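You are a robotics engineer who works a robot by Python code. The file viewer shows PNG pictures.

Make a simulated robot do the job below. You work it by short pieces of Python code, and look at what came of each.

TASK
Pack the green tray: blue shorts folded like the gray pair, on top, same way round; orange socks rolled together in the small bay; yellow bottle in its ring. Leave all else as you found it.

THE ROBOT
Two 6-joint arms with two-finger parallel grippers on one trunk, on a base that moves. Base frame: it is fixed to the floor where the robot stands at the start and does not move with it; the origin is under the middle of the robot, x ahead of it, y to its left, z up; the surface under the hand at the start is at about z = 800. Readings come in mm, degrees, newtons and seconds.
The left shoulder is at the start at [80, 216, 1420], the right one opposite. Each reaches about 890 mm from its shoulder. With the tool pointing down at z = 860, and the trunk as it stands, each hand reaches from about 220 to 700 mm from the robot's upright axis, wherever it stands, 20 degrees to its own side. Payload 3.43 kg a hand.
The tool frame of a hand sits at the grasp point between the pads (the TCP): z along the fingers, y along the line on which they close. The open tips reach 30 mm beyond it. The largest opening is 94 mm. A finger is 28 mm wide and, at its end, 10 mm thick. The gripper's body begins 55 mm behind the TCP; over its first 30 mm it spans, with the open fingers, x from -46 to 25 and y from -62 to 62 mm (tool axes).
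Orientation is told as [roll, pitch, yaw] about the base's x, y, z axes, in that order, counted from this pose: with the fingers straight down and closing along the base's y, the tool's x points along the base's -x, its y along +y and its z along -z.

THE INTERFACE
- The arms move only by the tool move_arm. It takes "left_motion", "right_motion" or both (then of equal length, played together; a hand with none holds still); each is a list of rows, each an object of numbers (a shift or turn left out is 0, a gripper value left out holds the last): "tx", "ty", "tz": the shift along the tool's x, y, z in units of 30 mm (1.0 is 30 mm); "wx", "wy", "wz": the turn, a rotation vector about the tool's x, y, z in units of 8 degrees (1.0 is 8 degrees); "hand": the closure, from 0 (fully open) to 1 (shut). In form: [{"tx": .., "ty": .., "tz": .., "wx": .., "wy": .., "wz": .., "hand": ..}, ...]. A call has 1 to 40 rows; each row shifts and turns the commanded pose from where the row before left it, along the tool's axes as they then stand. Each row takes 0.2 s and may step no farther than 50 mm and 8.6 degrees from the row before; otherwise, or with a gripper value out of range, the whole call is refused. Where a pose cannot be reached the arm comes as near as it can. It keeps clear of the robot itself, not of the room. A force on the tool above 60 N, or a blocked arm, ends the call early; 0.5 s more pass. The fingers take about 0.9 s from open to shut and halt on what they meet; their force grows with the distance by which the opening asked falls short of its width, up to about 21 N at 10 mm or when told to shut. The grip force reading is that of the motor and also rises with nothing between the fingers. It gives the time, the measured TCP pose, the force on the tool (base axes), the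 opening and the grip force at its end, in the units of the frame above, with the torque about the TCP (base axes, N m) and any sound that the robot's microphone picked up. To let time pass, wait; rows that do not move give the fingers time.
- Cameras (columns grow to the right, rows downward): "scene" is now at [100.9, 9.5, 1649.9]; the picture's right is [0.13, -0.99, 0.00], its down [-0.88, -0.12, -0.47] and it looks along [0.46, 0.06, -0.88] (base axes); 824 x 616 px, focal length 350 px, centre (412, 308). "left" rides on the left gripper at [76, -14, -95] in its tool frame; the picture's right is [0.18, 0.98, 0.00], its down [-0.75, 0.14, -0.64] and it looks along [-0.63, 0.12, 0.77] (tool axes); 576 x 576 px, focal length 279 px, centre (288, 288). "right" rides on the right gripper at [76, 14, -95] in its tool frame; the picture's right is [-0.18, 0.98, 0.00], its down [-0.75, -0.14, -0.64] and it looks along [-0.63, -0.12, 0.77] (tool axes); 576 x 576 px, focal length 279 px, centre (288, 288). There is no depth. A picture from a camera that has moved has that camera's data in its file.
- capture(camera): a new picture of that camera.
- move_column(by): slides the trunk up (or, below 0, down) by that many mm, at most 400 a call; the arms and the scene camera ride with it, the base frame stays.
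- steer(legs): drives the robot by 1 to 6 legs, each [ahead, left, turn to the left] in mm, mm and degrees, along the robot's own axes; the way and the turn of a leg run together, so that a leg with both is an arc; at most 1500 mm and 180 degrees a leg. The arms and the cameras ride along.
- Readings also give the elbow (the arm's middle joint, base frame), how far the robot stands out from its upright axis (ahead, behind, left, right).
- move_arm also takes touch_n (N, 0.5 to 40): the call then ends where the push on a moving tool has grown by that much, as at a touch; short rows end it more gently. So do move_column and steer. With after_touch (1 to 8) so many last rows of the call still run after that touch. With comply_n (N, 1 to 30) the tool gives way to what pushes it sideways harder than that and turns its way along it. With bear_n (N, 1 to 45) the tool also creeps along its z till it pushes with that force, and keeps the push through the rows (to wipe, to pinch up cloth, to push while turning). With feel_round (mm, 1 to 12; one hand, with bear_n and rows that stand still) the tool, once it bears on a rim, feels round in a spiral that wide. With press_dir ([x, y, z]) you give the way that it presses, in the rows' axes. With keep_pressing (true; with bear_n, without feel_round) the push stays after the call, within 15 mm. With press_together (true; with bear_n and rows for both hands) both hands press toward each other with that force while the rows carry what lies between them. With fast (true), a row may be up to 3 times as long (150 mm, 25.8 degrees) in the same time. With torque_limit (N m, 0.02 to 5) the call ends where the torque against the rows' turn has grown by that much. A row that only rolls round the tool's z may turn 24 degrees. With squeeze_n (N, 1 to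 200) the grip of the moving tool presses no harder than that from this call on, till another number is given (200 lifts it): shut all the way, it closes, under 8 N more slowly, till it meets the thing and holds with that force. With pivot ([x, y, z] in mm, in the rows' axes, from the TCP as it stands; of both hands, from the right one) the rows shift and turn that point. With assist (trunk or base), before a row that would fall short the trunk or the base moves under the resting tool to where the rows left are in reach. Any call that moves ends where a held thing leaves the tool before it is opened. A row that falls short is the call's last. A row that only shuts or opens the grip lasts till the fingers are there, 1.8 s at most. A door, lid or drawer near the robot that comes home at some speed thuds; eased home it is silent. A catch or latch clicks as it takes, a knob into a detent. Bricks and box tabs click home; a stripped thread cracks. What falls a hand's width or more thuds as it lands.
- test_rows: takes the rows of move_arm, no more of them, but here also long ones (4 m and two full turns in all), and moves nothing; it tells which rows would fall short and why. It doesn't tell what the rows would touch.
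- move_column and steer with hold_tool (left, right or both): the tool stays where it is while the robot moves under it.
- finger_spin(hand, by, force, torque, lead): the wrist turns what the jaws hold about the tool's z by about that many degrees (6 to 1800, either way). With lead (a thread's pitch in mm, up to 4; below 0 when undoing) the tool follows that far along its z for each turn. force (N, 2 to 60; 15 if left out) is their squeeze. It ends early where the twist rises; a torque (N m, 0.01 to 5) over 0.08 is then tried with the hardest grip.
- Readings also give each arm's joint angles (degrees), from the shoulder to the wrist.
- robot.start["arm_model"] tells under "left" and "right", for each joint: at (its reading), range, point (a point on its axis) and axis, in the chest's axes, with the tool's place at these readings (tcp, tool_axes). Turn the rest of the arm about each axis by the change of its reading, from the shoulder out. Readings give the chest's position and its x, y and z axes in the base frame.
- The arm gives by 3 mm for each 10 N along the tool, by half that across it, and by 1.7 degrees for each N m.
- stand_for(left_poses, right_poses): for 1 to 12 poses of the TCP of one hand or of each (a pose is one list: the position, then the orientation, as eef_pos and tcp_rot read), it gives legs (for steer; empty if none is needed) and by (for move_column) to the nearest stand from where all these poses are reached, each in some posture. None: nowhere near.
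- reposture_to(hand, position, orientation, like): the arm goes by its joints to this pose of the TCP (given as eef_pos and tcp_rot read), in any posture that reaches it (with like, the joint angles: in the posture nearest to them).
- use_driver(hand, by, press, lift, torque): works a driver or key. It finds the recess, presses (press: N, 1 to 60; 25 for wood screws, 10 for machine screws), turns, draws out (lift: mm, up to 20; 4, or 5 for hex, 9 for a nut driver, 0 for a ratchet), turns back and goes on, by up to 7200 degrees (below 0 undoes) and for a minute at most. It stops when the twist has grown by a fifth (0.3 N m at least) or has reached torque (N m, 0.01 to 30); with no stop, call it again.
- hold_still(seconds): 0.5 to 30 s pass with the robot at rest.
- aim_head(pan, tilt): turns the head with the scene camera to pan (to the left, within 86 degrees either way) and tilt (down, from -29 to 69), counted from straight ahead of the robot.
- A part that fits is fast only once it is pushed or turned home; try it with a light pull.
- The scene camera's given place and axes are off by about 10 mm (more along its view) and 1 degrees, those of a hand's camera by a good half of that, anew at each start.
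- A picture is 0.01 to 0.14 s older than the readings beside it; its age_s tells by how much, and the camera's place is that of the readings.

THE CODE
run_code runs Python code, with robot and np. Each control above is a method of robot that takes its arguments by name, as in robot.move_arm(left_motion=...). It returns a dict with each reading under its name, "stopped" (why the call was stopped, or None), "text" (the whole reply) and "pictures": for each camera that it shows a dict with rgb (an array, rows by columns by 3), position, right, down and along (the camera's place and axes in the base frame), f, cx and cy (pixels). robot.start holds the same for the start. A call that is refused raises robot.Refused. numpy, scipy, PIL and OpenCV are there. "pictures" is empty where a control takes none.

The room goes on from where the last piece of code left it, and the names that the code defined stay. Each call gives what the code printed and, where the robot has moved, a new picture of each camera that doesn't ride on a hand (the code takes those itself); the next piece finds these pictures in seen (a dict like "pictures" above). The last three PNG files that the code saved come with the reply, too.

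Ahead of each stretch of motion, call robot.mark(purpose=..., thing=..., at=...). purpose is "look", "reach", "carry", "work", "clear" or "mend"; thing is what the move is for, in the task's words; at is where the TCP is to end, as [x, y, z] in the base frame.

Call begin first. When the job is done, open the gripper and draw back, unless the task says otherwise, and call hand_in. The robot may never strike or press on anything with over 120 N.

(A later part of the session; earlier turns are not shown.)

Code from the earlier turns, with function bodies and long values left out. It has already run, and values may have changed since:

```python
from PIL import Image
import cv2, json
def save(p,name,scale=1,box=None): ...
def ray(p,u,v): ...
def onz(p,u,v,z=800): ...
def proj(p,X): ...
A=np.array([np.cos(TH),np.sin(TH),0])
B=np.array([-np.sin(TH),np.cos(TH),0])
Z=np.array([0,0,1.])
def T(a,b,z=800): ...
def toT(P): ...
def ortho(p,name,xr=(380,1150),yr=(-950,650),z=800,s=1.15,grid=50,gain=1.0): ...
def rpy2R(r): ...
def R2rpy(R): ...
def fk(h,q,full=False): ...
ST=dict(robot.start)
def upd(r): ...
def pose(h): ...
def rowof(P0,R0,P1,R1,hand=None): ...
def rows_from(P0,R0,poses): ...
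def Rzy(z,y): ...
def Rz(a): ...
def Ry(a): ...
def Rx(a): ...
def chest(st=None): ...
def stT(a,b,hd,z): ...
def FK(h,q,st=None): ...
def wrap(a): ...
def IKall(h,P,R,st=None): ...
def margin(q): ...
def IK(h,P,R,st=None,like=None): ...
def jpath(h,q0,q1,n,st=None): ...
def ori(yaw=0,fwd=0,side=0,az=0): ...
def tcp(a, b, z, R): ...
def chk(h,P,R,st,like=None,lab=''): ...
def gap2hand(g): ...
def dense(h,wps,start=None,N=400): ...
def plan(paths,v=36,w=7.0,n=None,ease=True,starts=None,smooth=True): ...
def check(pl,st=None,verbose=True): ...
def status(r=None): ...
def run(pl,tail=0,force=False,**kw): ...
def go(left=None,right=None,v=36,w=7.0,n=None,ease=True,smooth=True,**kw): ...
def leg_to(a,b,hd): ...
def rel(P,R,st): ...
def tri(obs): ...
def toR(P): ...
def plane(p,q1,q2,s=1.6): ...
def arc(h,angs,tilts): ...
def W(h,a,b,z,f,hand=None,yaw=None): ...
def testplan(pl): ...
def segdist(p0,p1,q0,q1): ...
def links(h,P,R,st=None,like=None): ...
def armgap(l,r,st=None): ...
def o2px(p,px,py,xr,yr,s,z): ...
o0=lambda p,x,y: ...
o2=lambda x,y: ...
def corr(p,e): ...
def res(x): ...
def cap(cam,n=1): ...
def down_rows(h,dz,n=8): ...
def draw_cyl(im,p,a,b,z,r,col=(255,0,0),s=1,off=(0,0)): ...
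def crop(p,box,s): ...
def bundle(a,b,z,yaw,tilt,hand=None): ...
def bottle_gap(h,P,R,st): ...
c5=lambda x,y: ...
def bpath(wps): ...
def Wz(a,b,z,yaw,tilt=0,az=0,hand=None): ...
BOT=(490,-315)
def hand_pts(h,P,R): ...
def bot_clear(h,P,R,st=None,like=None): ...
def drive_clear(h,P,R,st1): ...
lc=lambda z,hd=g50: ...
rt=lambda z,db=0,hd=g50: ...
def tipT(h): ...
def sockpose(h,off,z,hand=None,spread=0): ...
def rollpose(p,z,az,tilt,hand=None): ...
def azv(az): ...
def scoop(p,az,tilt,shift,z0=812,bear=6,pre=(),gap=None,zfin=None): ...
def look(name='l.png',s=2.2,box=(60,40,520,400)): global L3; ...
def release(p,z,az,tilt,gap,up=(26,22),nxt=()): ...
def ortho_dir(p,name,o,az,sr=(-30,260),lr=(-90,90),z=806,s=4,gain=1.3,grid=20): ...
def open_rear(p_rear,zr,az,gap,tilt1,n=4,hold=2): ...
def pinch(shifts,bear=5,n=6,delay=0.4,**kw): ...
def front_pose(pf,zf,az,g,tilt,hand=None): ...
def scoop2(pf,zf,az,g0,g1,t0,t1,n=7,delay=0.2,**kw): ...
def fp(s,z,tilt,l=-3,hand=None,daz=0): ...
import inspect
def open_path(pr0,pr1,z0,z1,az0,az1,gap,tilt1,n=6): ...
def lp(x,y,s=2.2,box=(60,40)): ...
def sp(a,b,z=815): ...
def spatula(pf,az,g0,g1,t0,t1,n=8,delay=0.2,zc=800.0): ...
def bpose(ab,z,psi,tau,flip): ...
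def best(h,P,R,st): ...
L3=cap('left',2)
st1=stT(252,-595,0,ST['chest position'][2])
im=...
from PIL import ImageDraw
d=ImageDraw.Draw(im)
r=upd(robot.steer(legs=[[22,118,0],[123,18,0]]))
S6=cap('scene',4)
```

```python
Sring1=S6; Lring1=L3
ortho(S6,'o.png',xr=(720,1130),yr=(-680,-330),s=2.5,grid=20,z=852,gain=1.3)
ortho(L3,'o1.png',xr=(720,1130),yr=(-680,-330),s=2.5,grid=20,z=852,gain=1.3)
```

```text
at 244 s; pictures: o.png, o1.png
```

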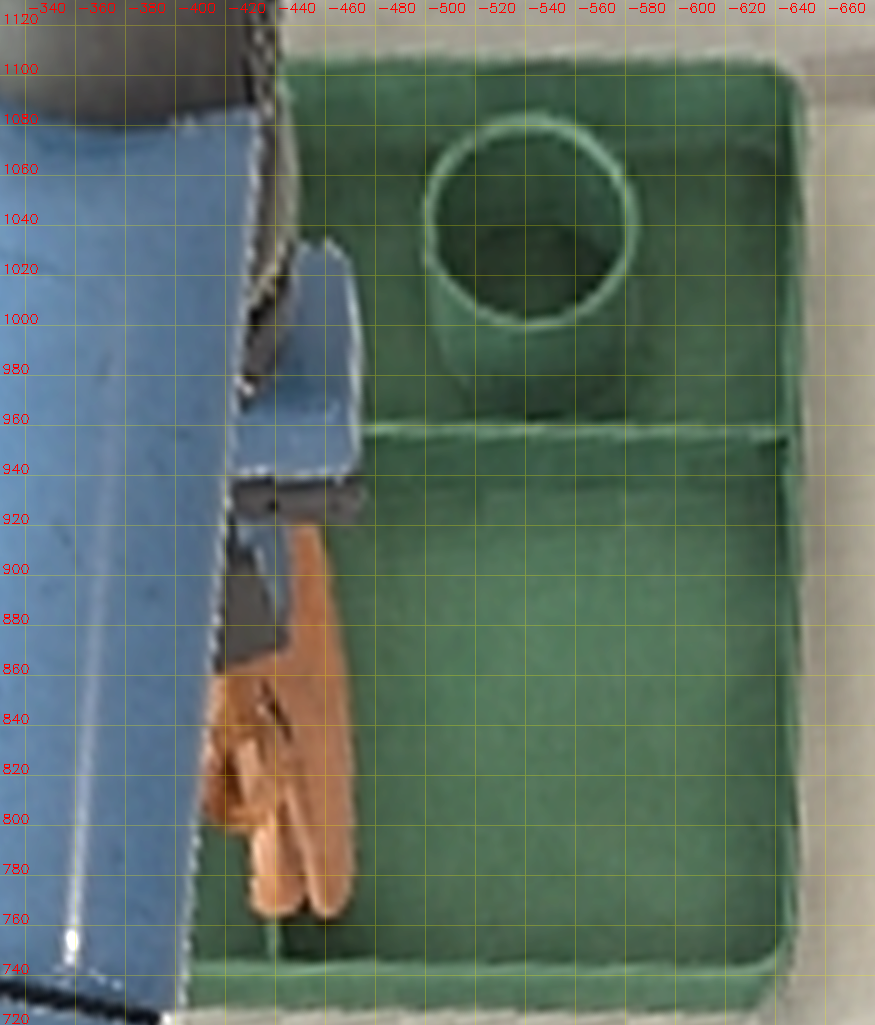

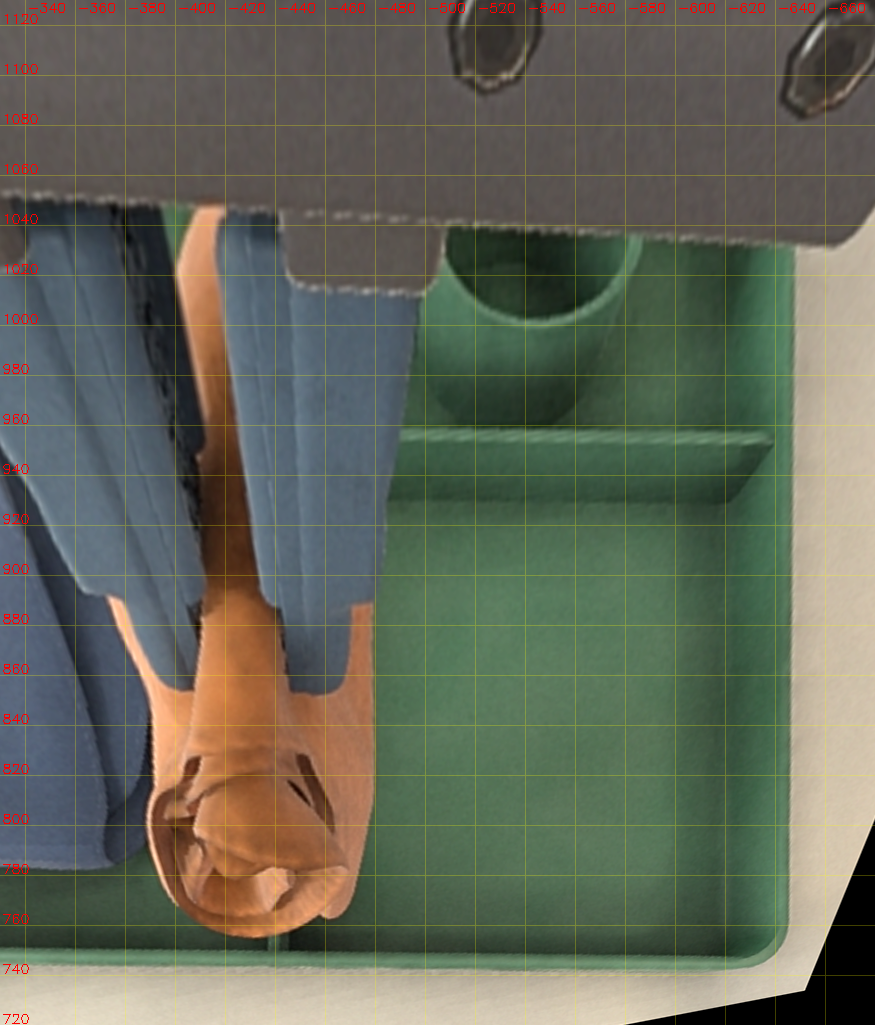

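```python
wps=[rollpose((848,-476),980,90,3),rollpose((853,-484),940,90,3),rollpose((853,-516),912,90,4),rollpose((853,-555),883,90,4),rollpose((853,-578),858,90,2)]
pl=plan({'left':wps},v=20,w=7)
print([bot_clear('left',P,R) for P,R,_ in pl['left']])
run(pl)
look('l1.png',1.8,(0,0,576,420))
S6=cap('scene',3); ortho(S6,'o.png',xr=(720,1000),yr=(-680,-400),s=3.5,grid=20,z=815,gain=1.3)
```

```text
[116, 127, 140, 146, 149, 154, 162, 172, 185, 201, 221, 250, 340]
left rows 13 margin 6.4 min elbow z 1171 max dq 12 bad [12] q end [-21, 45, 0, 21, -2, -67, 22]
Traceback (most recent call last):
  File "code101", line 4, in <module>
    run(pl)
    ~~~^^^^
  File "code10", line 57, in run
    if not check(pl) and not force: raise RuntimeError('plan infeasible')
                                    ^^^^^^^^^^^^^^^^^^^^^^^^^^^^^^^^^^^^^
RuntimeError: plan infeasible
at 244 s; pictures: none, as the robot has not moved
```

```python
go(left=[rollpose((853,-484),992,90,3)],v=22)
upd(robot.move_column(by=-52)); status()
wps=[rollpose((853,-516),914,90,4),rollpose((853,-555),884,90,4),rollpose((853,-578),858,90,2)]
pl=plan({'left':wps},v=18,w=7)
print([bot_clear('left',P,R) for P,R,_ in pl['left']])
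run(pl)
look('l1.png',1.8,(0,0,576,420))
S6=cap('scene',3); ortho(S6,'o.png',xr=(720,1000),yr=(-680,-400),s=3.5,grid=20,z=815,gain=1.3)
```

```text
left rows 5 margin 6.2 min elbow z 1169 max dq 5 bad [] q end [-12, 30, 0, 72, -3, -102, 12]
left joints allow a turn about the tool's z of: [180.0, -160.0]
t 246.3 stop None | robot [ 254. -603.] -0.6 chest z 1493.5
  left tip [ 854.9 -482.6  989.7] z [-0.01  0.05 -1.  ] y [0.   1.   0.05] gap 12.5 gf 18.3 F [-0.1, -0.4, -0.6] q [-12, 30, 0, 72, -3, -102, 12]
  right tip [ 658.7 -945.1 1050.2] z [ 0.4   0.   -0.91] y [0.16 0.98 0.07] gap 44.3 gf 0.1 F [-1.2, 0.7, -2.2] q [29, -10, 0, 132, 12, -100, -16]
t 247.7 stop None | robot [ 254. -603.] -0.6 chest z 1441.2
  left tip [ 855.2 -482.7  939.1] z [-0.01  0.05 -1.  ] y [0.   1.   0.05] gap 12.5 gf 18.1 F [-0.2, -0.6, 0.3] q [-12, 30, 0, 72, -3, -103, 12]
  right tip [ 658.8 -945.4  998.6] z [ 0.41  0.   -0.91] y [0.16 0.98 0.07] gap 44.3 gf 0.0 F [-0.9, 0.6, -0.9] q [29, -10, 0, 132, 12, -101, -15]
[113, 117, 121, 127, 135, 144, 151, 158, 162]
left rows 9 margin 13.1 min elbow z 1146 max dq 4 bad [] q end [-21, 36, 0, 46, -2, -83, 22]
left joints allow a turn about the tool's z of: [190.0, -150.0]
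t 250.2 stop None | robot [ 254. -603.] -0.6 chest z 1441.2
  left tip [ 852.9 -578.3  857.2] z [ 0.    0.03 -1.  ] y [0.   1.   0.03] gap 12.4 gf 18.0 F [0.9, -0.6, 0.0] q [-21, 36, 0, 47, -2, -83, 22]
  right tip [ 658.7 -945.4  998.1] z [ 0.4   0.   -0.91] y [0.16 0.98 0.07] gap 44.3 gf 0.1 F [-0.9, 0.6, -0.8] q [29, -10, 0, 132, 12, -101, -16]
at 250 s; pictures: scene, l1.png, o.png
```

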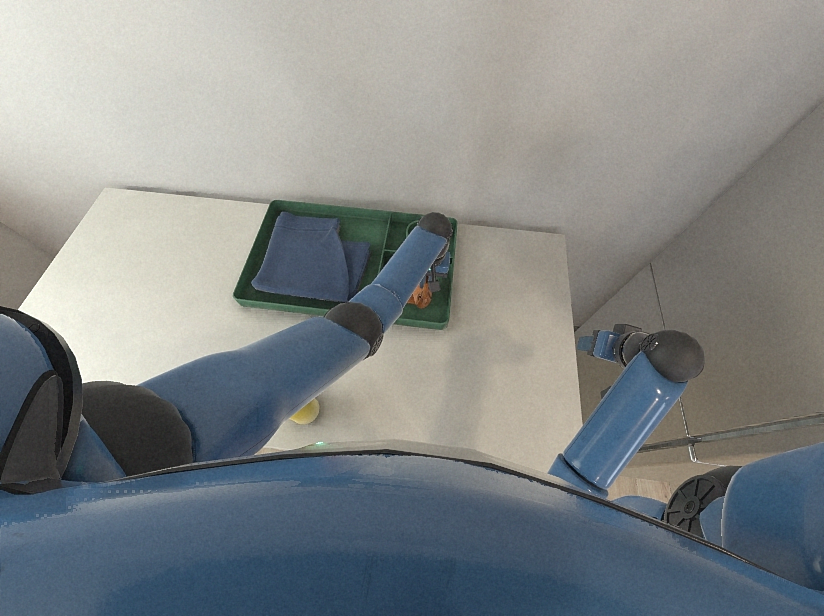

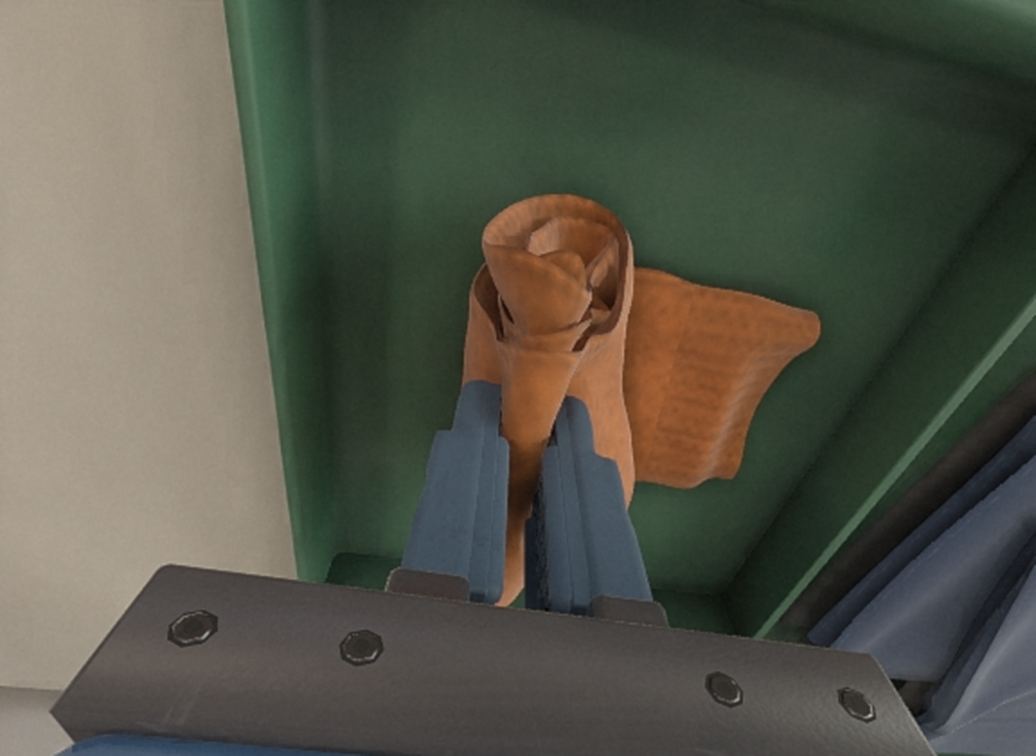

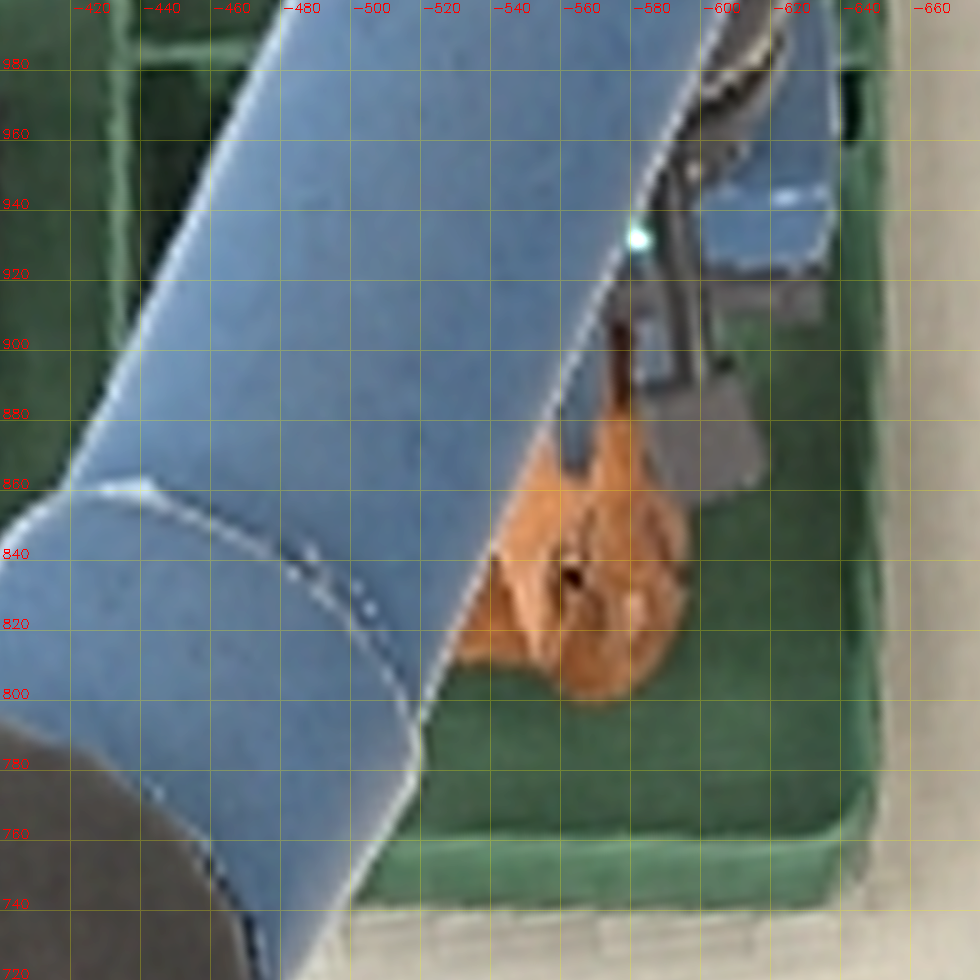

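```python
ortho(L3,'o1.png',xr=(760,960),yr=(-650,-430),s=4,grid=20,z=810,gain=1.3)
robot.mark(purpose='work',thing='orange socks',at=rollpose((850,-520),826,98,-35)[0].tolist())
wps=[rollpose((852,-566),852,93,-12),rollpose((851,-543),843,96,-26),rollpose((850,-520),827,98,-35)]
pl=plan({'left':wps},v=13,w=7)
print([bot_clear('left',P,R) for P,R,_ in pl['left']])
if min(bot_clear('left',P,R) for P,R,_ in pl['left'])>35:
    run(pl)
    look('l1.png',1.8,(0,0,576,420))
    S6=cap('scene',3); ortho(S6,'o.png',xr=(720,1000),yr=(-680,-400),s=3.5,grid=20,z=815,gain=1.3)
```

```text
[152, 136, 119, 105, 92, 84, 78, 76, 75]
left rows 9 margin 32.1 min elbow z 1133 max dq 6 bad [] q end [0, 27, 0, 49, 36, -74, -2]
left joints allow a turn about the tool's z of: [170.0, -170.0]
t 252.7 stop None | robot [ 254. -603.] -0.6 chest z 1441.2
  left tip [ 850.  -520.   827.9] z [ 0.08 -0.57 -0.82] y [-0.11  0.81 -0.57] gap 12.4 gf 17.0 F [1.6, -1.2, 1.8] q [0, 26, 0, 49, 36, -74, -2]
  right tip [ 658.3 -945.5  998.2] z [ 0.41  0.   -0.91] y [0.16 0.98 0.07] gap 44.3 gf 0.1 F [-1.0, 0.6, -1.0] q [29, -10, 0, 132, 12, -100, -16]
at 254 s; pictures: scene, o1.png, l1.png, o.png
```

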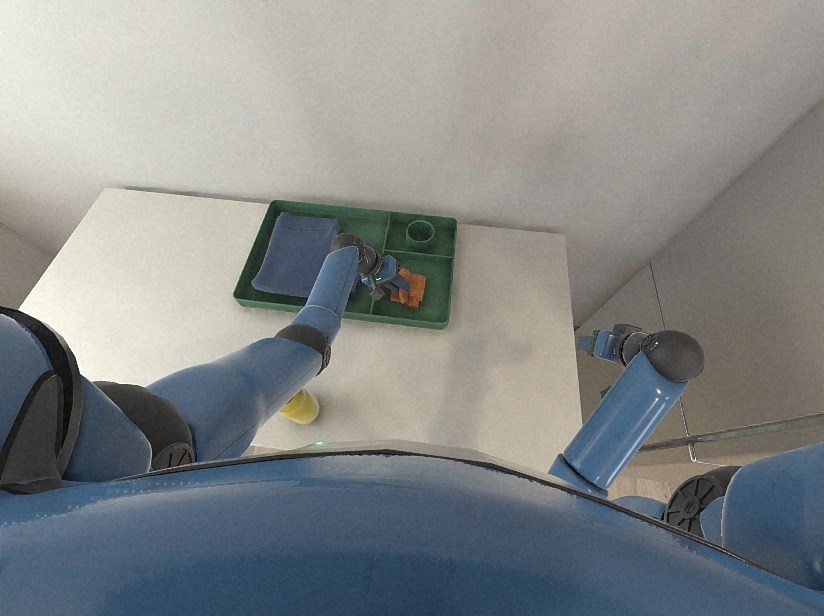

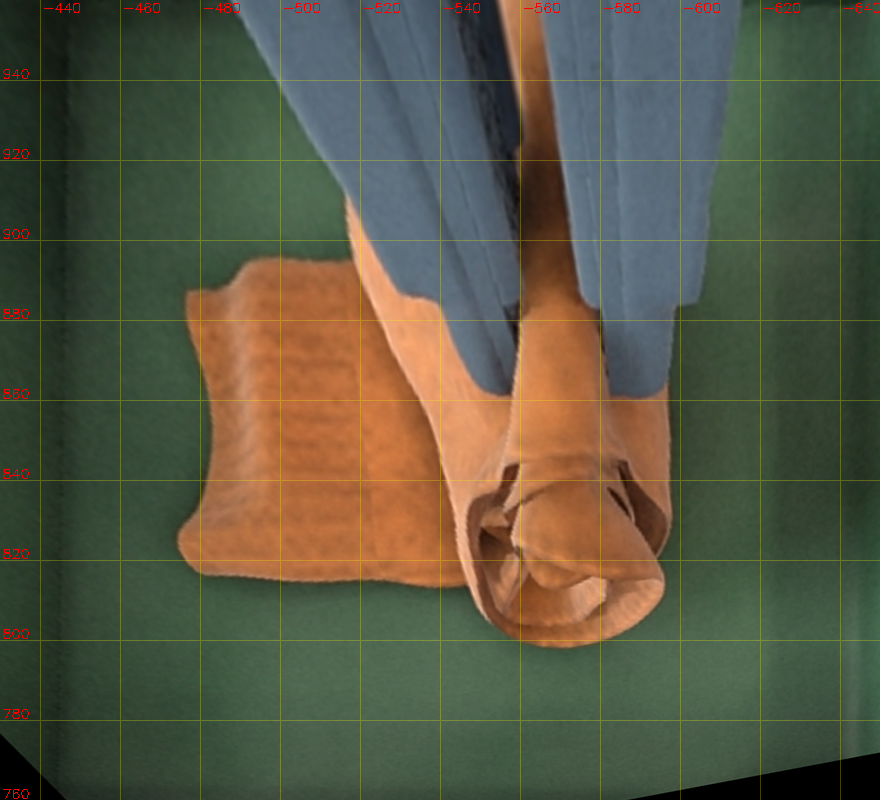

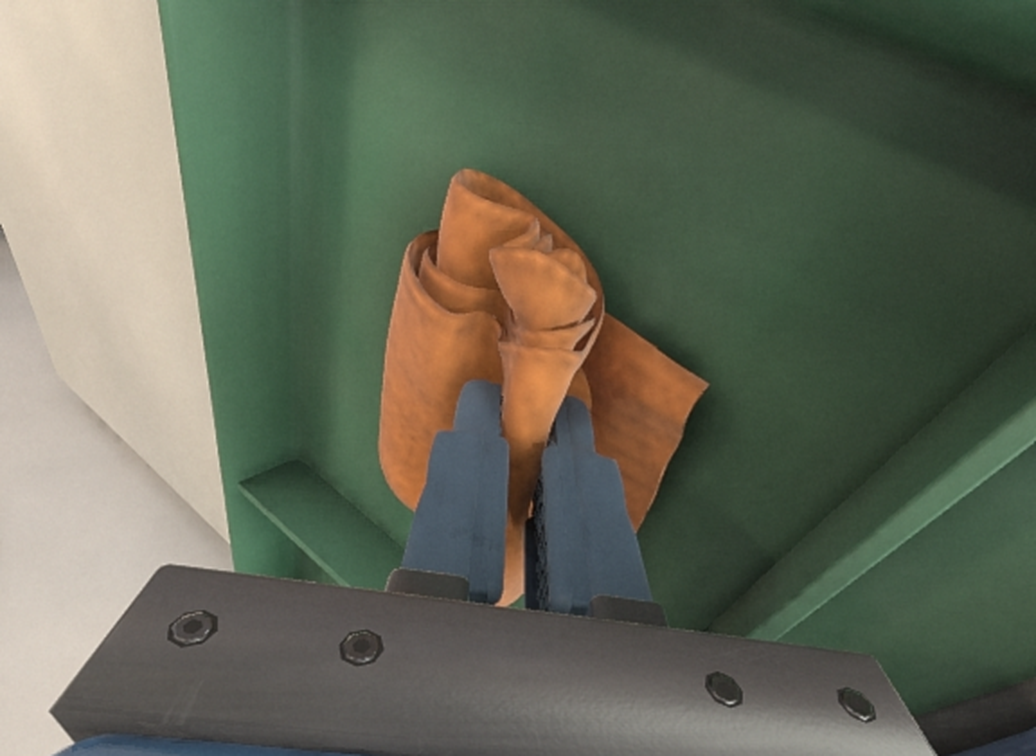

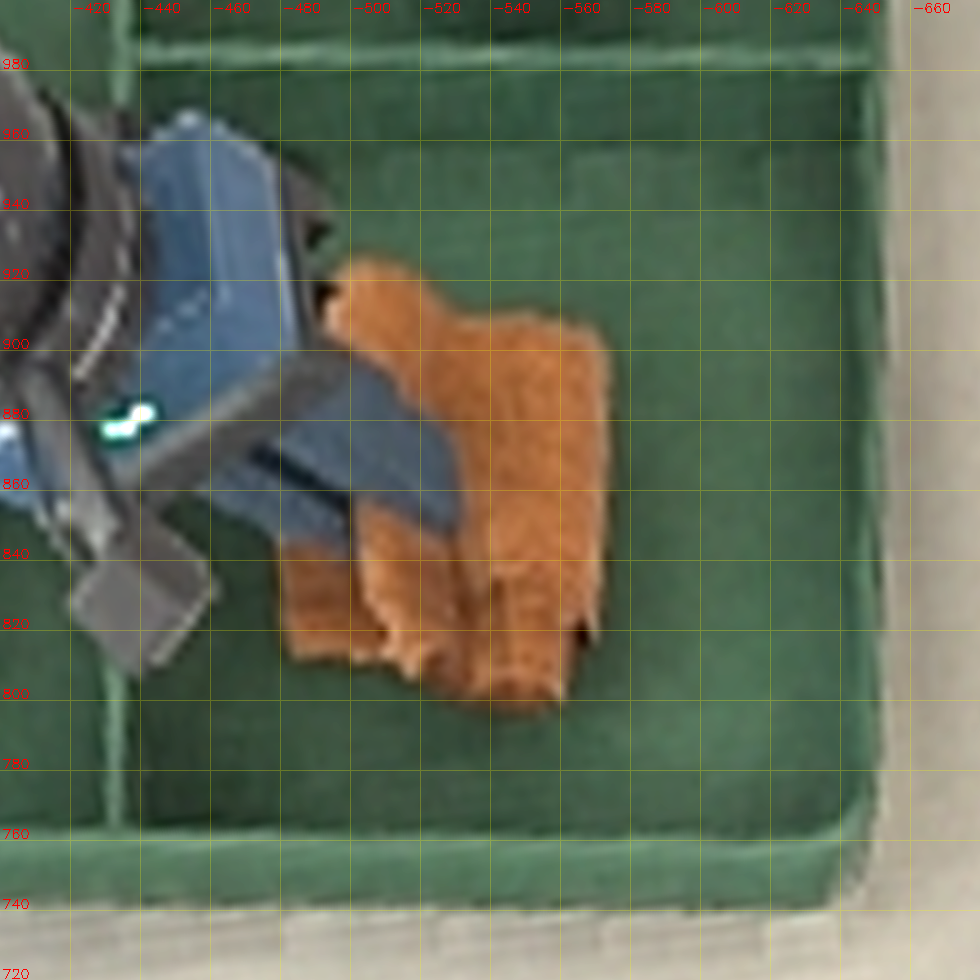

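```python
pr=np.array([850,-520.])-azv(98)*6.2*np.cos(np.radians(35))
ps=open_path(pr,pr+np.array([2,5.]),831.4,831,98,94,46,4,6)
P,R,hd=ps[-1]
ps+=[(P-Z*5,R,hd),(P-Z*10,R,hd),(P-Z*12,R,hd),(P-Z*12,R,hd)]
run({'left':ps})
look('l1.png',2.0)
P,R=pose('left')
robot.mark(purpose='clear',thing='orange socks',at=(P+Z*45).tolist())
run({'left':[(P+Z*k,R,hd) for k in (1,4,8,13,19,27,36,45)]})
look('l2.png',2.0)
```

```text
0 12 -35 front pad z 824.3 outer 818.6
1 18 -28 front pad z 822.7 outer 817.9
2 24 -22 front pad z 822.3 outer 818.6
3 29 -15 front pad z 823.2 outer 820.6
4 35 -9 front pad z 825.6 outer 824.0
5 40 -2 front pad z 829.2 outer 828.8
6 46 4 front pad z 834.2 outer 834.9
left rows 11 margin 32.9 min elbow z 1134 max dq 7 bad [] q end [-14, 33, 0, 45, -4, -79, 19]
left joints allow a turn about the tool's z of: [190.0, -150.0]
t 256.3 stop None | robot [ 253. -603.] -0.6 chest z 1441.3
  left tip [ 851.3 -498.4  824.8] z [-0.    0.06 -1.  ] y [-0.07  1.    0.06] gap 46.1 gf 0.1 F [-2.0, -3.0, 10.4] q [-14, 33, 0, 46, -4, -80, 19]
  right tip [ 657.5 -945.7  998.4] z [ 0.41  0.   -0.91] y [0.16 0.98 0.07] gap 44.3 gf 0.1 F [-1.0, 0.8, -1.1] q [29, -10, 0, 132, 12, -100, -16]
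left rows 8 margin 25.3 min elbow z 1148 max dq 2 bad [] q end [-14, 30, 0, 58, -3, -90, 18]
left joints allow a turn about the tool's z of: [190.0, -150.0]
t 258.5 stop None | robot [ 254. -603.] -0.6 chest z 1441.2
  left tip [ 850.7 -496.8  864.9] z [-0.01  0.07 -1.  ] y [-0.07  0.99  0.07] gap 46.0 gf 0.1 F [0.5, -1.3, -0.4] q [-14, 30, 0, 58, -4, -89, 18]
  right tip [ 658.7 -945.3  998.3] z [ 0.41  0.   -0.91] y [0.16 0.98 0.07] gap 44.3 gf 0.1 F [-1.1, 0.8, -1.1] q [29, -10, 0, 132, 12, -101, -16]
at 259 s; pictures: scene, l1.png, l2.png
```

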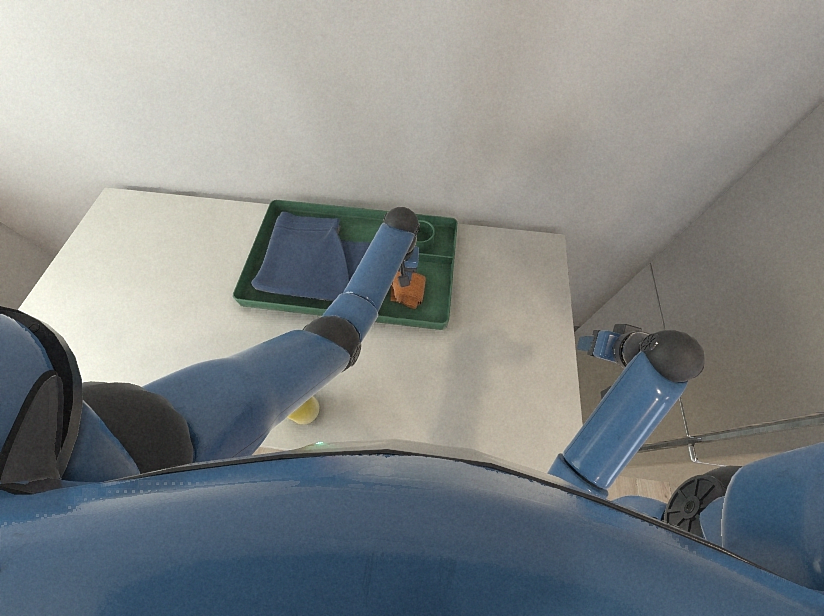

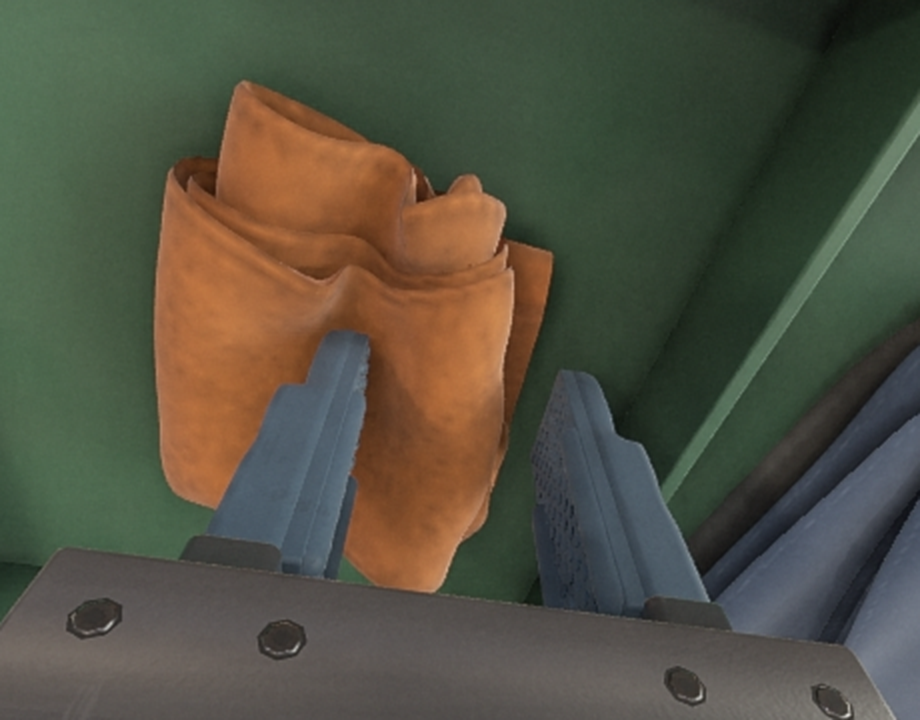

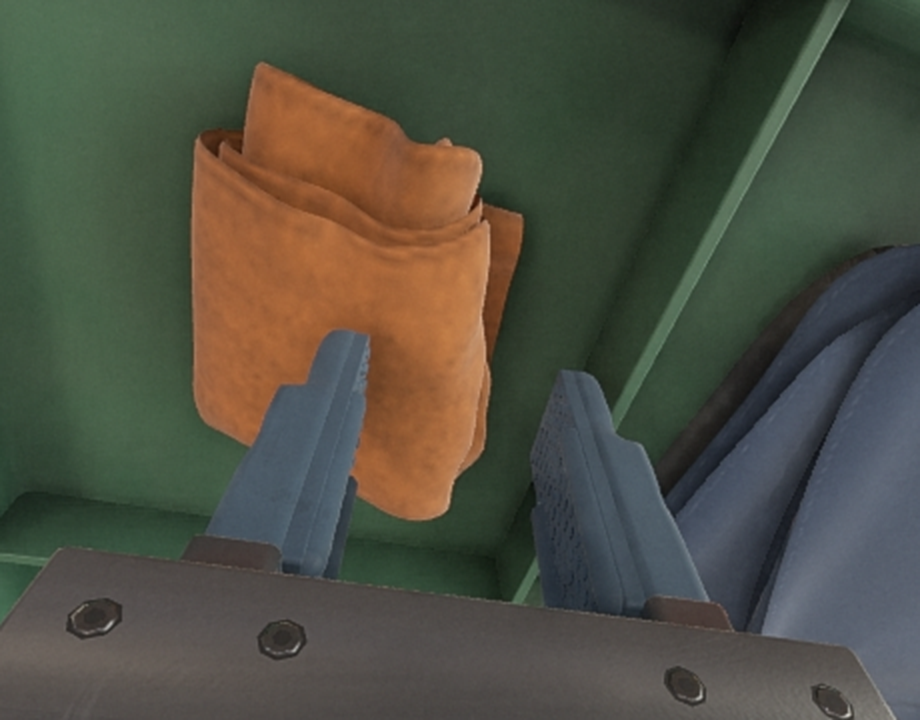

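```python
ortho(L3,'o1.png',xr=(760,960),yr=(-650,-430),s=4,grid=20,z=825,gain=1.2)
wps=[Wz(848,-490,915,2,8,0),Wz(835,-415,990,-6,26,-6)]
pl=plan({'left':wps},v=30,w=7)
print([bot_clear('left',P,R) for P,R,_ in pl['left']])
robot.mark(purpose='clear',thing='orange socks',at=wps[-1][0].tolist())
run(pl)
Lring2=cap('left',4); save(Lring2,'l.png',1.8)
Sring2=cap('scene',4); ortho(Sring2,'o.png',xr=(720,1130),yr=(-680,-330),s=2.5,grid=20,z=830,gain=1.3)
```

```text
[106, 89, 73, 62, 53, 49, 47]
left rows 7 margin 20.7 min elbow z 1090 max dq 10 bad [] q end [-3, 9, 0, 108, 1, -91, -3]
left joints allow a turn about the tool's z of: [170.0, -170.0]
t 260.4 stop None | robot [ 254. -603.] -0.6 chest z 1441.2
  left tip [ 835.5 -414.7  990.7] z [ 0.44 -0.05 -0.9 ] y [ 0.11  0.99 -0.  ] gap 46.0 gf 0.1 F [1.2, -2.0, -0.2] q [-2, 10, 0, 108, 2, -91, -3]
  right tip [ 658.6 -945.2  998.3] z [ 0.41  0.   -0.91] y [0.16 0.98 0.07] gap 44.3 gf 0.0 F [-1.3, 0.7, -0.9] q [30, -10, 0, 132, 12, -101, -16]
at 260 s; pictures: scene, o1.png, l.png, o.png
```

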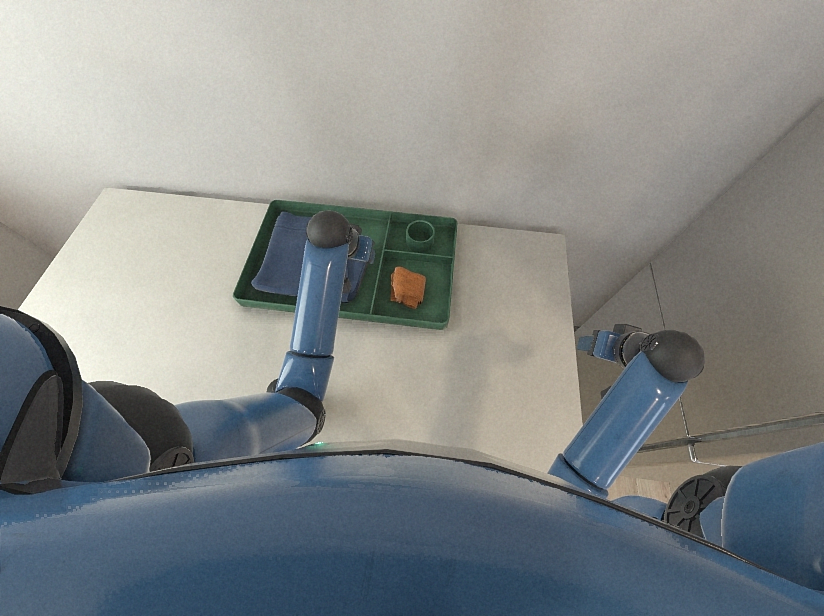

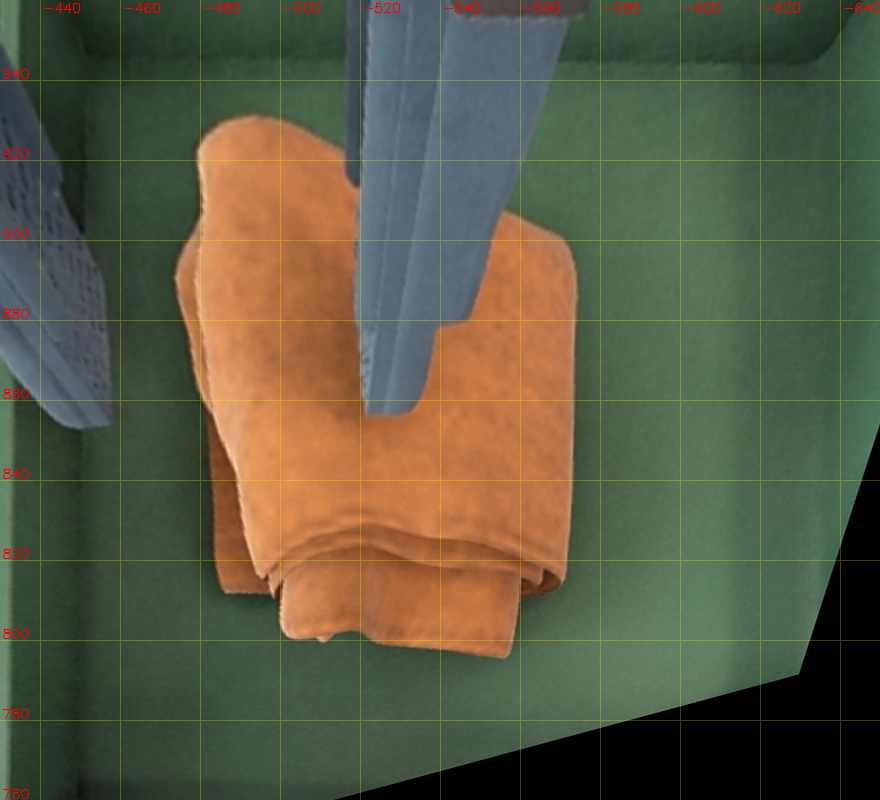

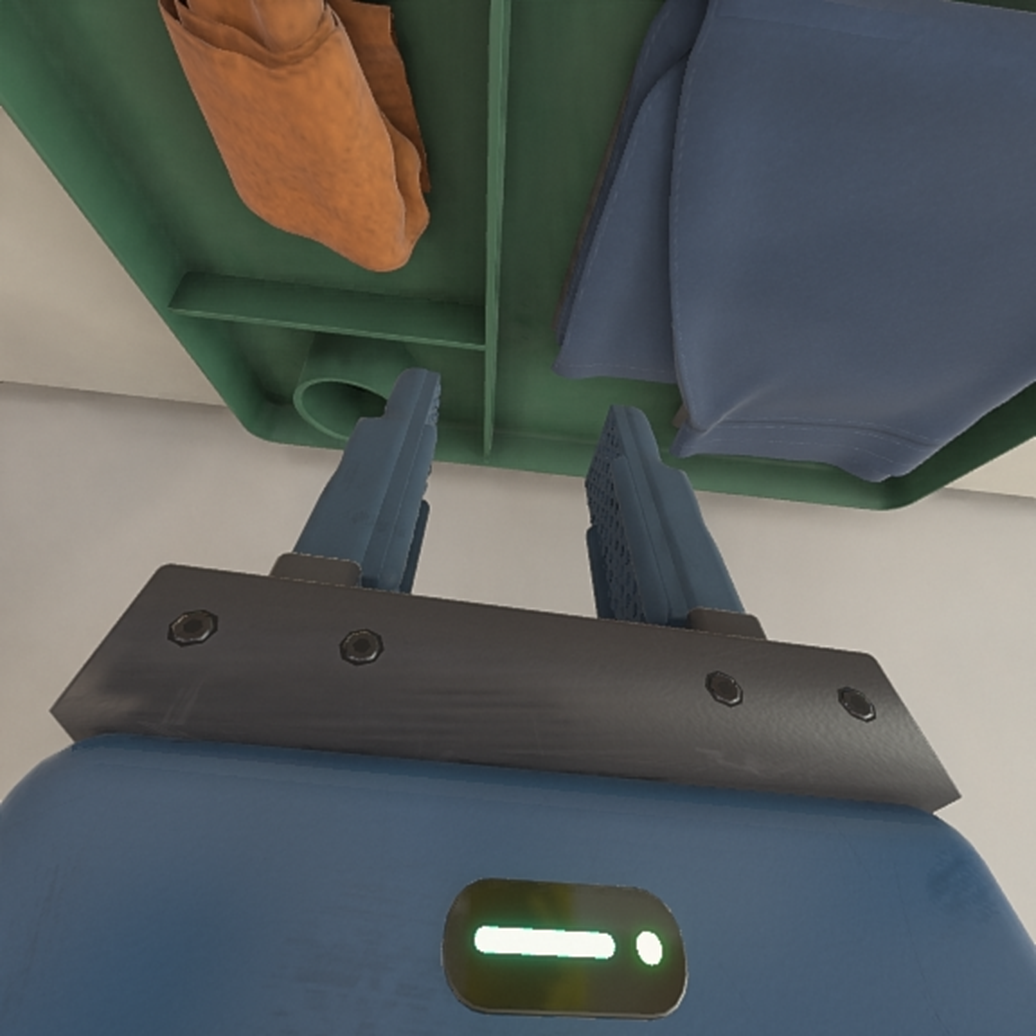

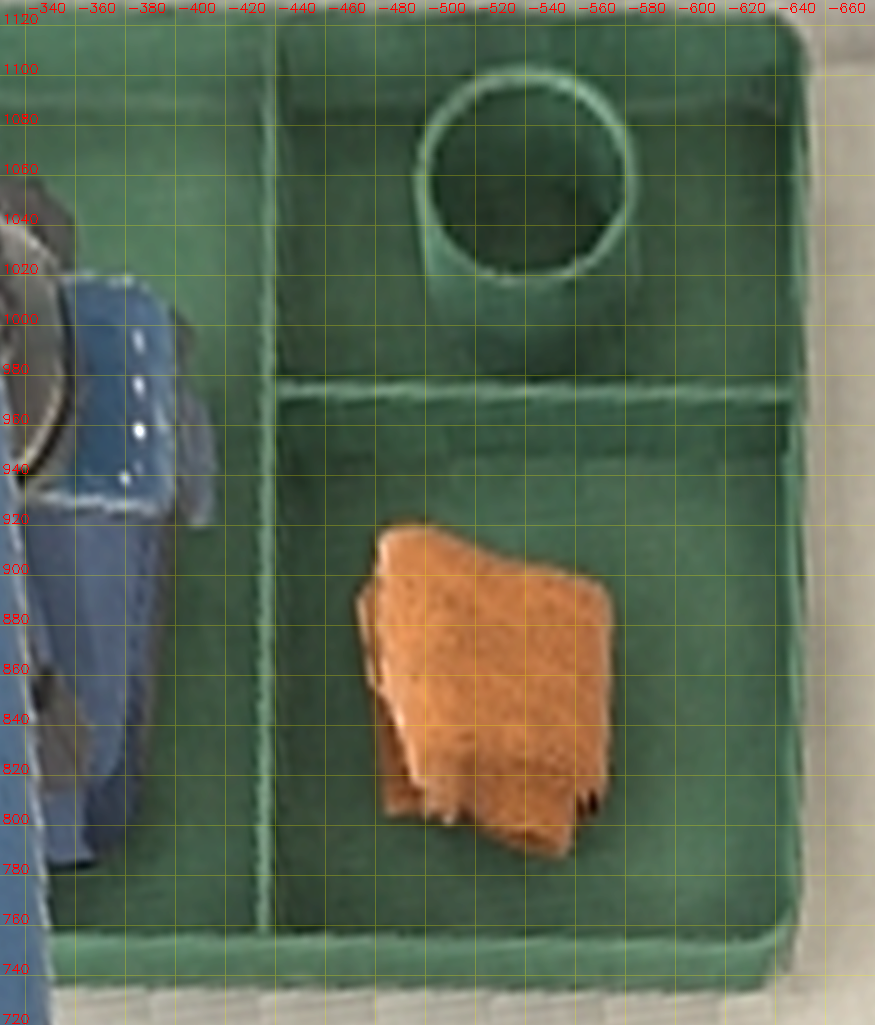

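```python
def orth(p,xr,yr,z,s):
    aa=np.arange(xr[1],xr[0],-1/s); bb=np.arange(yr[1],yr[0],-1/s); BB,AA=np.meshgrid(bb,aa)
    P=AA[...,None]*A+BB[...,None]*B+z*Z; uv=proj(p,P).astype(np.float32)
    return cv2.remap(p['rgb'],uv[...,0]-.5,uv[...,1]-.5,cv2.INTER_CUBIC)
rows=[]
for z in (852,):
    ims=[]
    for p in (Lring1,Lring2,Sring1,Sring2):
        im=np.ascontiguousarray(np.clip(orth(p,(985,1100),(-600,-485),z,4)*1.6,0,255).astype(np.uint8))
        c=(int((-485+542)*4*16),int((1100-1042)*4*16))
        for r_ in (38.5,43): cv2.circle(im,c,int(r_*4*16),(255,0,0),1,cv2.LINE_AA,4)
        ims.append(im)
    rows=[np.hstack(ims[:2]),np.hstack(ims[2:])]
Image.fromarray(np.vstack(rows)).save('r.png')
for p in (Lring1,Lring2,Sring1,Sring2): print(toT(np.array(p['position'])).round())
```

```text
[ 727. -472. 1124.]
[ 712. -415. 1074.]
[ 353. -585. 1742.]
[ 350. -587. 1690.]
at 260 s; pictures: r.png
```

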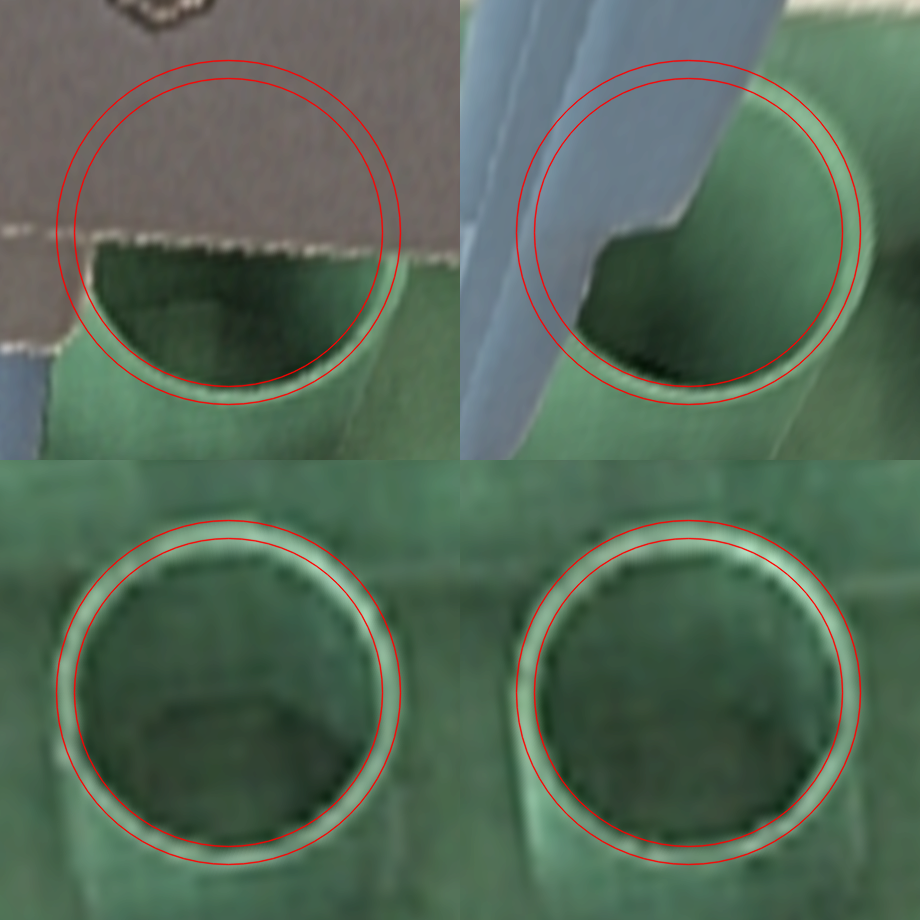

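```python
RING=np.array([1039.5,-543.]); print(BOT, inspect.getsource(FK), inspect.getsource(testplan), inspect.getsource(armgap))
TAU=55; ZG=952
for psi in (60,70,80,90,100):
    P,R=bpose(BOT,ZG,psi,TAU,0); print(psi,end=' '); chk('right',P,R,None)
for psi in (10,20,30):
    for dz in (0,90):
        P,R=bpose(RING,ZG+4+dz,psi,TAU,0); print('ring',psi,dz,end=' '); chk('right',P,R,None)
for q in ((80,28,0,70,0,-85,0),(75,25,0,75,0,-88,0),(70,30,0,65,0,-85,0)):
    P,R,E,W=FK('left',np.array(q,float)); print(q,toT(P+30*R[:,2]).round(),toT(E).round(),toT(W).round())
```

```text
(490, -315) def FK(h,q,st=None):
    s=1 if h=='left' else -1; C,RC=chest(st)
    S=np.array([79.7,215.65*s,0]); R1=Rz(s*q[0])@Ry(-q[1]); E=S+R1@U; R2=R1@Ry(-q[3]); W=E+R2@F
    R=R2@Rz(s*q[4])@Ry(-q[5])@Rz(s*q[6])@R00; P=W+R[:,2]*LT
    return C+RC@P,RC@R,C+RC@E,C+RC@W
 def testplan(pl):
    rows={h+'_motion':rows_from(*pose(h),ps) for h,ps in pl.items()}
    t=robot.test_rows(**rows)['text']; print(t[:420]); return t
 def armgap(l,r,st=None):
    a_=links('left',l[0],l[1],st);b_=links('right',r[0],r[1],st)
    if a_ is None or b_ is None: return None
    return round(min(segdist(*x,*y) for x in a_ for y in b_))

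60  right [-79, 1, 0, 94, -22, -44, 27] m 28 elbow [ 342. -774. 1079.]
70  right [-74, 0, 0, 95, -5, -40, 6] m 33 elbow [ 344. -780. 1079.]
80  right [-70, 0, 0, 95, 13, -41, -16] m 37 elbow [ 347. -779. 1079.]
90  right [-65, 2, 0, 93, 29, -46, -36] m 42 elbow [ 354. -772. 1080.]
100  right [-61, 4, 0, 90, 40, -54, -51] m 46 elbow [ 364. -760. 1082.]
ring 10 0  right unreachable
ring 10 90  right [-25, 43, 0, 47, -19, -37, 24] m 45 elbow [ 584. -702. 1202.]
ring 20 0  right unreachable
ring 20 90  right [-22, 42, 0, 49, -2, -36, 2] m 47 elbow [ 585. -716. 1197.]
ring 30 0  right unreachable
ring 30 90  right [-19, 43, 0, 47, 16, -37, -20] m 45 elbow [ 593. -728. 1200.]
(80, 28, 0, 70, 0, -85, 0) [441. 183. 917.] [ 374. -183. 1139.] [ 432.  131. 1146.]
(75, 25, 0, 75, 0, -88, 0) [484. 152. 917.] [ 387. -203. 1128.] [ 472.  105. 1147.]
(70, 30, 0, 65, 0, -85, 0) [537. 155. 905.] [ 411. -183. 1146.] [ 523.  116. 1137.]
at 260 s; pictures: none, as the robot has not moved
```

```python
PSI=92
Pg,Rg=bpose(BOT,ZG,PSI,TAU,0)
q0=np.array(ST['left_joint angles']); q1=np.array([76,26,0,82,0,-92,0.])
lw=[FK('left',q0+(q1-q0)*u)[:2] for u in (1/3,2/3,1)]
# offset so that the model agrees with the measured start pose
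P0m=FK('left',q0)[0]; off=pose('left')[0]-P0m; lw=[(P+off,R,None) for P,R in lw]
Rm1=ori(35,35,0,30); Rm2=ori(68,48,0,66)
rw=[(T(630,-790,1030),Rm1,0.3),(T(560,-590,1030),Rm2,0.0),(Pg-Rg[:,2]*110,Rg,0.0)]
pl=plan({'left':lw,'right':rw},v=44,w=7.5)
print(check(pl),len(pl['left']))
print('L',[bot_clear('left',P,R) for P,R,_ in pl['left']])
print('R',[bot_clear('right',P,R) for P,R,_ in pl['right']])
print('gap',[armgap(l,r) for l,r in zip(pl['left'],pl['right'])])
print('tipz',[round(toT(P+30*R[:,2])[2]) for P,R,_ in pl['left']])
for P,R,_ in pl['right'][::3]: chk('right',P,R,None)
t=testplan({'left':pl['left']+[pl['left'][-1]]*3,'right':pl['right']+[(Pg-Rg[:,2]*k,Rg,0) for k in (70,35,0)]})
```

```text
left rows 19 margin 22.9 min elbow z 1091 max dq 5 bad [] q end [76, 26, 0, 82, 0, -92, 0]
right rows 19 margin 8.4 min elbow z 1078 max dq 8 bad [] q end [-56, -9, 0, 116, 33, -62, -40]
True 19
L [46, 41, 36, 32, 29, 26, 26, 27, 30, 35, 43, 51, 59, 69, 81, 92, 105, 115, 121]
R [430, 430, 431, 435, 441, 433, 402, 366, 327, 287, 247, 210, 177, 145, 115, 88, 64, 49, 43]
gap [428, 429, 430, 430, 430, 430, 431, 431, 431, 431, 411, 389, 368, 348, 330, 314, 300, 290, 285]
tipz [990, 988, 986, 985, 983, 981, 979, 978, 976, 975, 974, 973, 972, 971, 970, 969, 969, 968, 968]
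 right [29, -11, 0, 132, 13, -100, -17] m 15 elbow [ 308. -800. 1078.]
 right [22, -17, 0, 136, 18, -94, -30] m 11 elbow [ 271. -789. 1083.]
 right [9, -23, 0, 138, 22, -88, -41] m 9 elbow [ 230. -797. 1093.]
 right [-9, -27, 0, 138, 28, -79, -42] m 9 elbow [ 203. -835. 1102.]
 right [-32, -25, 0, 134, 29, -69, -39] m 13 elbow [ 231. -878. 1098.]
 right [-48, -17, 0, 125, 30, -65, -37] m 22 elbow [ 287. -866. 1084.]
 right [-56, -9, 0, 116, 33, -62, -40] m 31 elbow [ 321. -833. 1078.]
right hand would fall short: row 21, 22 (row 21: the arm would meet the robot's body; short by 32.0 mm and 0.0 degrees; no clear posture reaches the last pose from here; it does with the base 0.0 mm ahead and 100.0 to the left; it does with the tool turned by [-5.0, 16.0, 25.0] degrees about the base axes; with assist the robot looks for a place from which the rows are in reach)
at 260 s; pictures: scene
```

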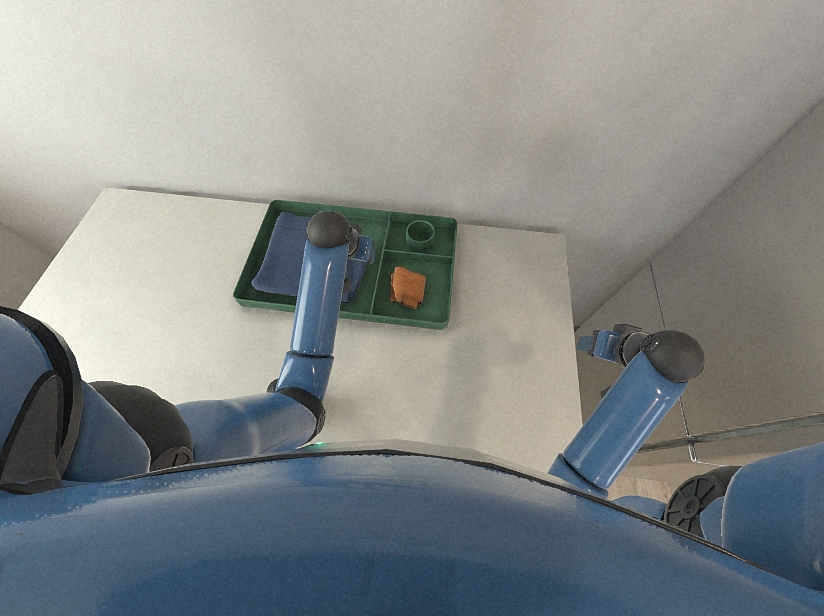

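```python
def test_grasp(psi,tau,zg,lift=90):
    Pg,Rg=bpose(BOT,zg,psi,tau,0)
    ps=[(T(640,-700,1040),ori(50,40,0,50),0),(Pg-Rg[:,2]*110,Rg,0),(Pg-Rg[:,2]*50,Rg,0),(Pg,Rg,0),(Pg+Z*lift/2,Rg,0),(Pg+Z*lift,Rg,0)]
    t=robot.test_rows(right_motion=rows_from(*pose('right'),ps))['text']
    q=IK('right',Pg,Rg); print(psi,tau,q.round(),t[:150].replace('\n',' '))
for psi in (105,115,125,135):
    for tau,zg in ((55,952),(70,940)):
        test_grasp(psi,tau,zg)
```

```text
105 55 [-60.   6.   0.  88.  44. -58. -57.] right hand would fall short: row 2, 3, 4, 5, 6 (row 2: the arm would meet the other arm; short by 19.0 mm and 3.0 degrees; no clear posture reaches th
105 70 [-57.   4.   0.  79.  69. -49. -81.] right hand would fall short: row 4, 5, 6 (row 4: the arm would meet the robot's body; short by 3.0 mm and 0.0 degrees; no clear posture reaches the la
115 55 [-57.   9.   0.  84.  49. -66. -68.] right hand would fall short: row 2, 3, 4, 5, 6 (row 2: the arm would meet the other arm; short by 24.0 mm and 5.0 degrees; no clear posture reaches th
115 70 [-54.   9.   0.  74.  71. -60. -87.] right hand would fall short: row 5, 6 (row 5: the arm would meet the other arm; short by 8.0 mm and 0.0 degrees; the last pose is in reach with the tr
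125 55 [-56.  14.   0.  78.  53. -75. -77.] right hand would fall short: row 2, 3, 4, 5, 6 (row 2: the arm would meet the other arm; short by 29.0 mm and 7.0 degrees; the last pose is in reach w
125 70 [-52.  14.   0.  66.  72. -71. -94.] right hand would fall short: row 5, 6 (row 5: the arm would meet the other arm; short by 6.0 mm and 0.0 degrees; the last pose is in reach with the tr
135 55 [-55.  19.   0.  70.  55. -82. -85.] right hand would fall short: row 2, 3, 4, 5, 6 (row 2: the arm would meet the other arm; short by 35.0 mm and 9.0 degrees; the last pose is in reach w
135 70 [ -52.   21.    0.   56.   72.  -80. -100.] right hand would fall short: row 6 (row 6: the arm would meet the other arm; short by 48.0 mm and 0.0 degrees; the last pose is in reach with the trun
at 260 s; pictures: scene
```

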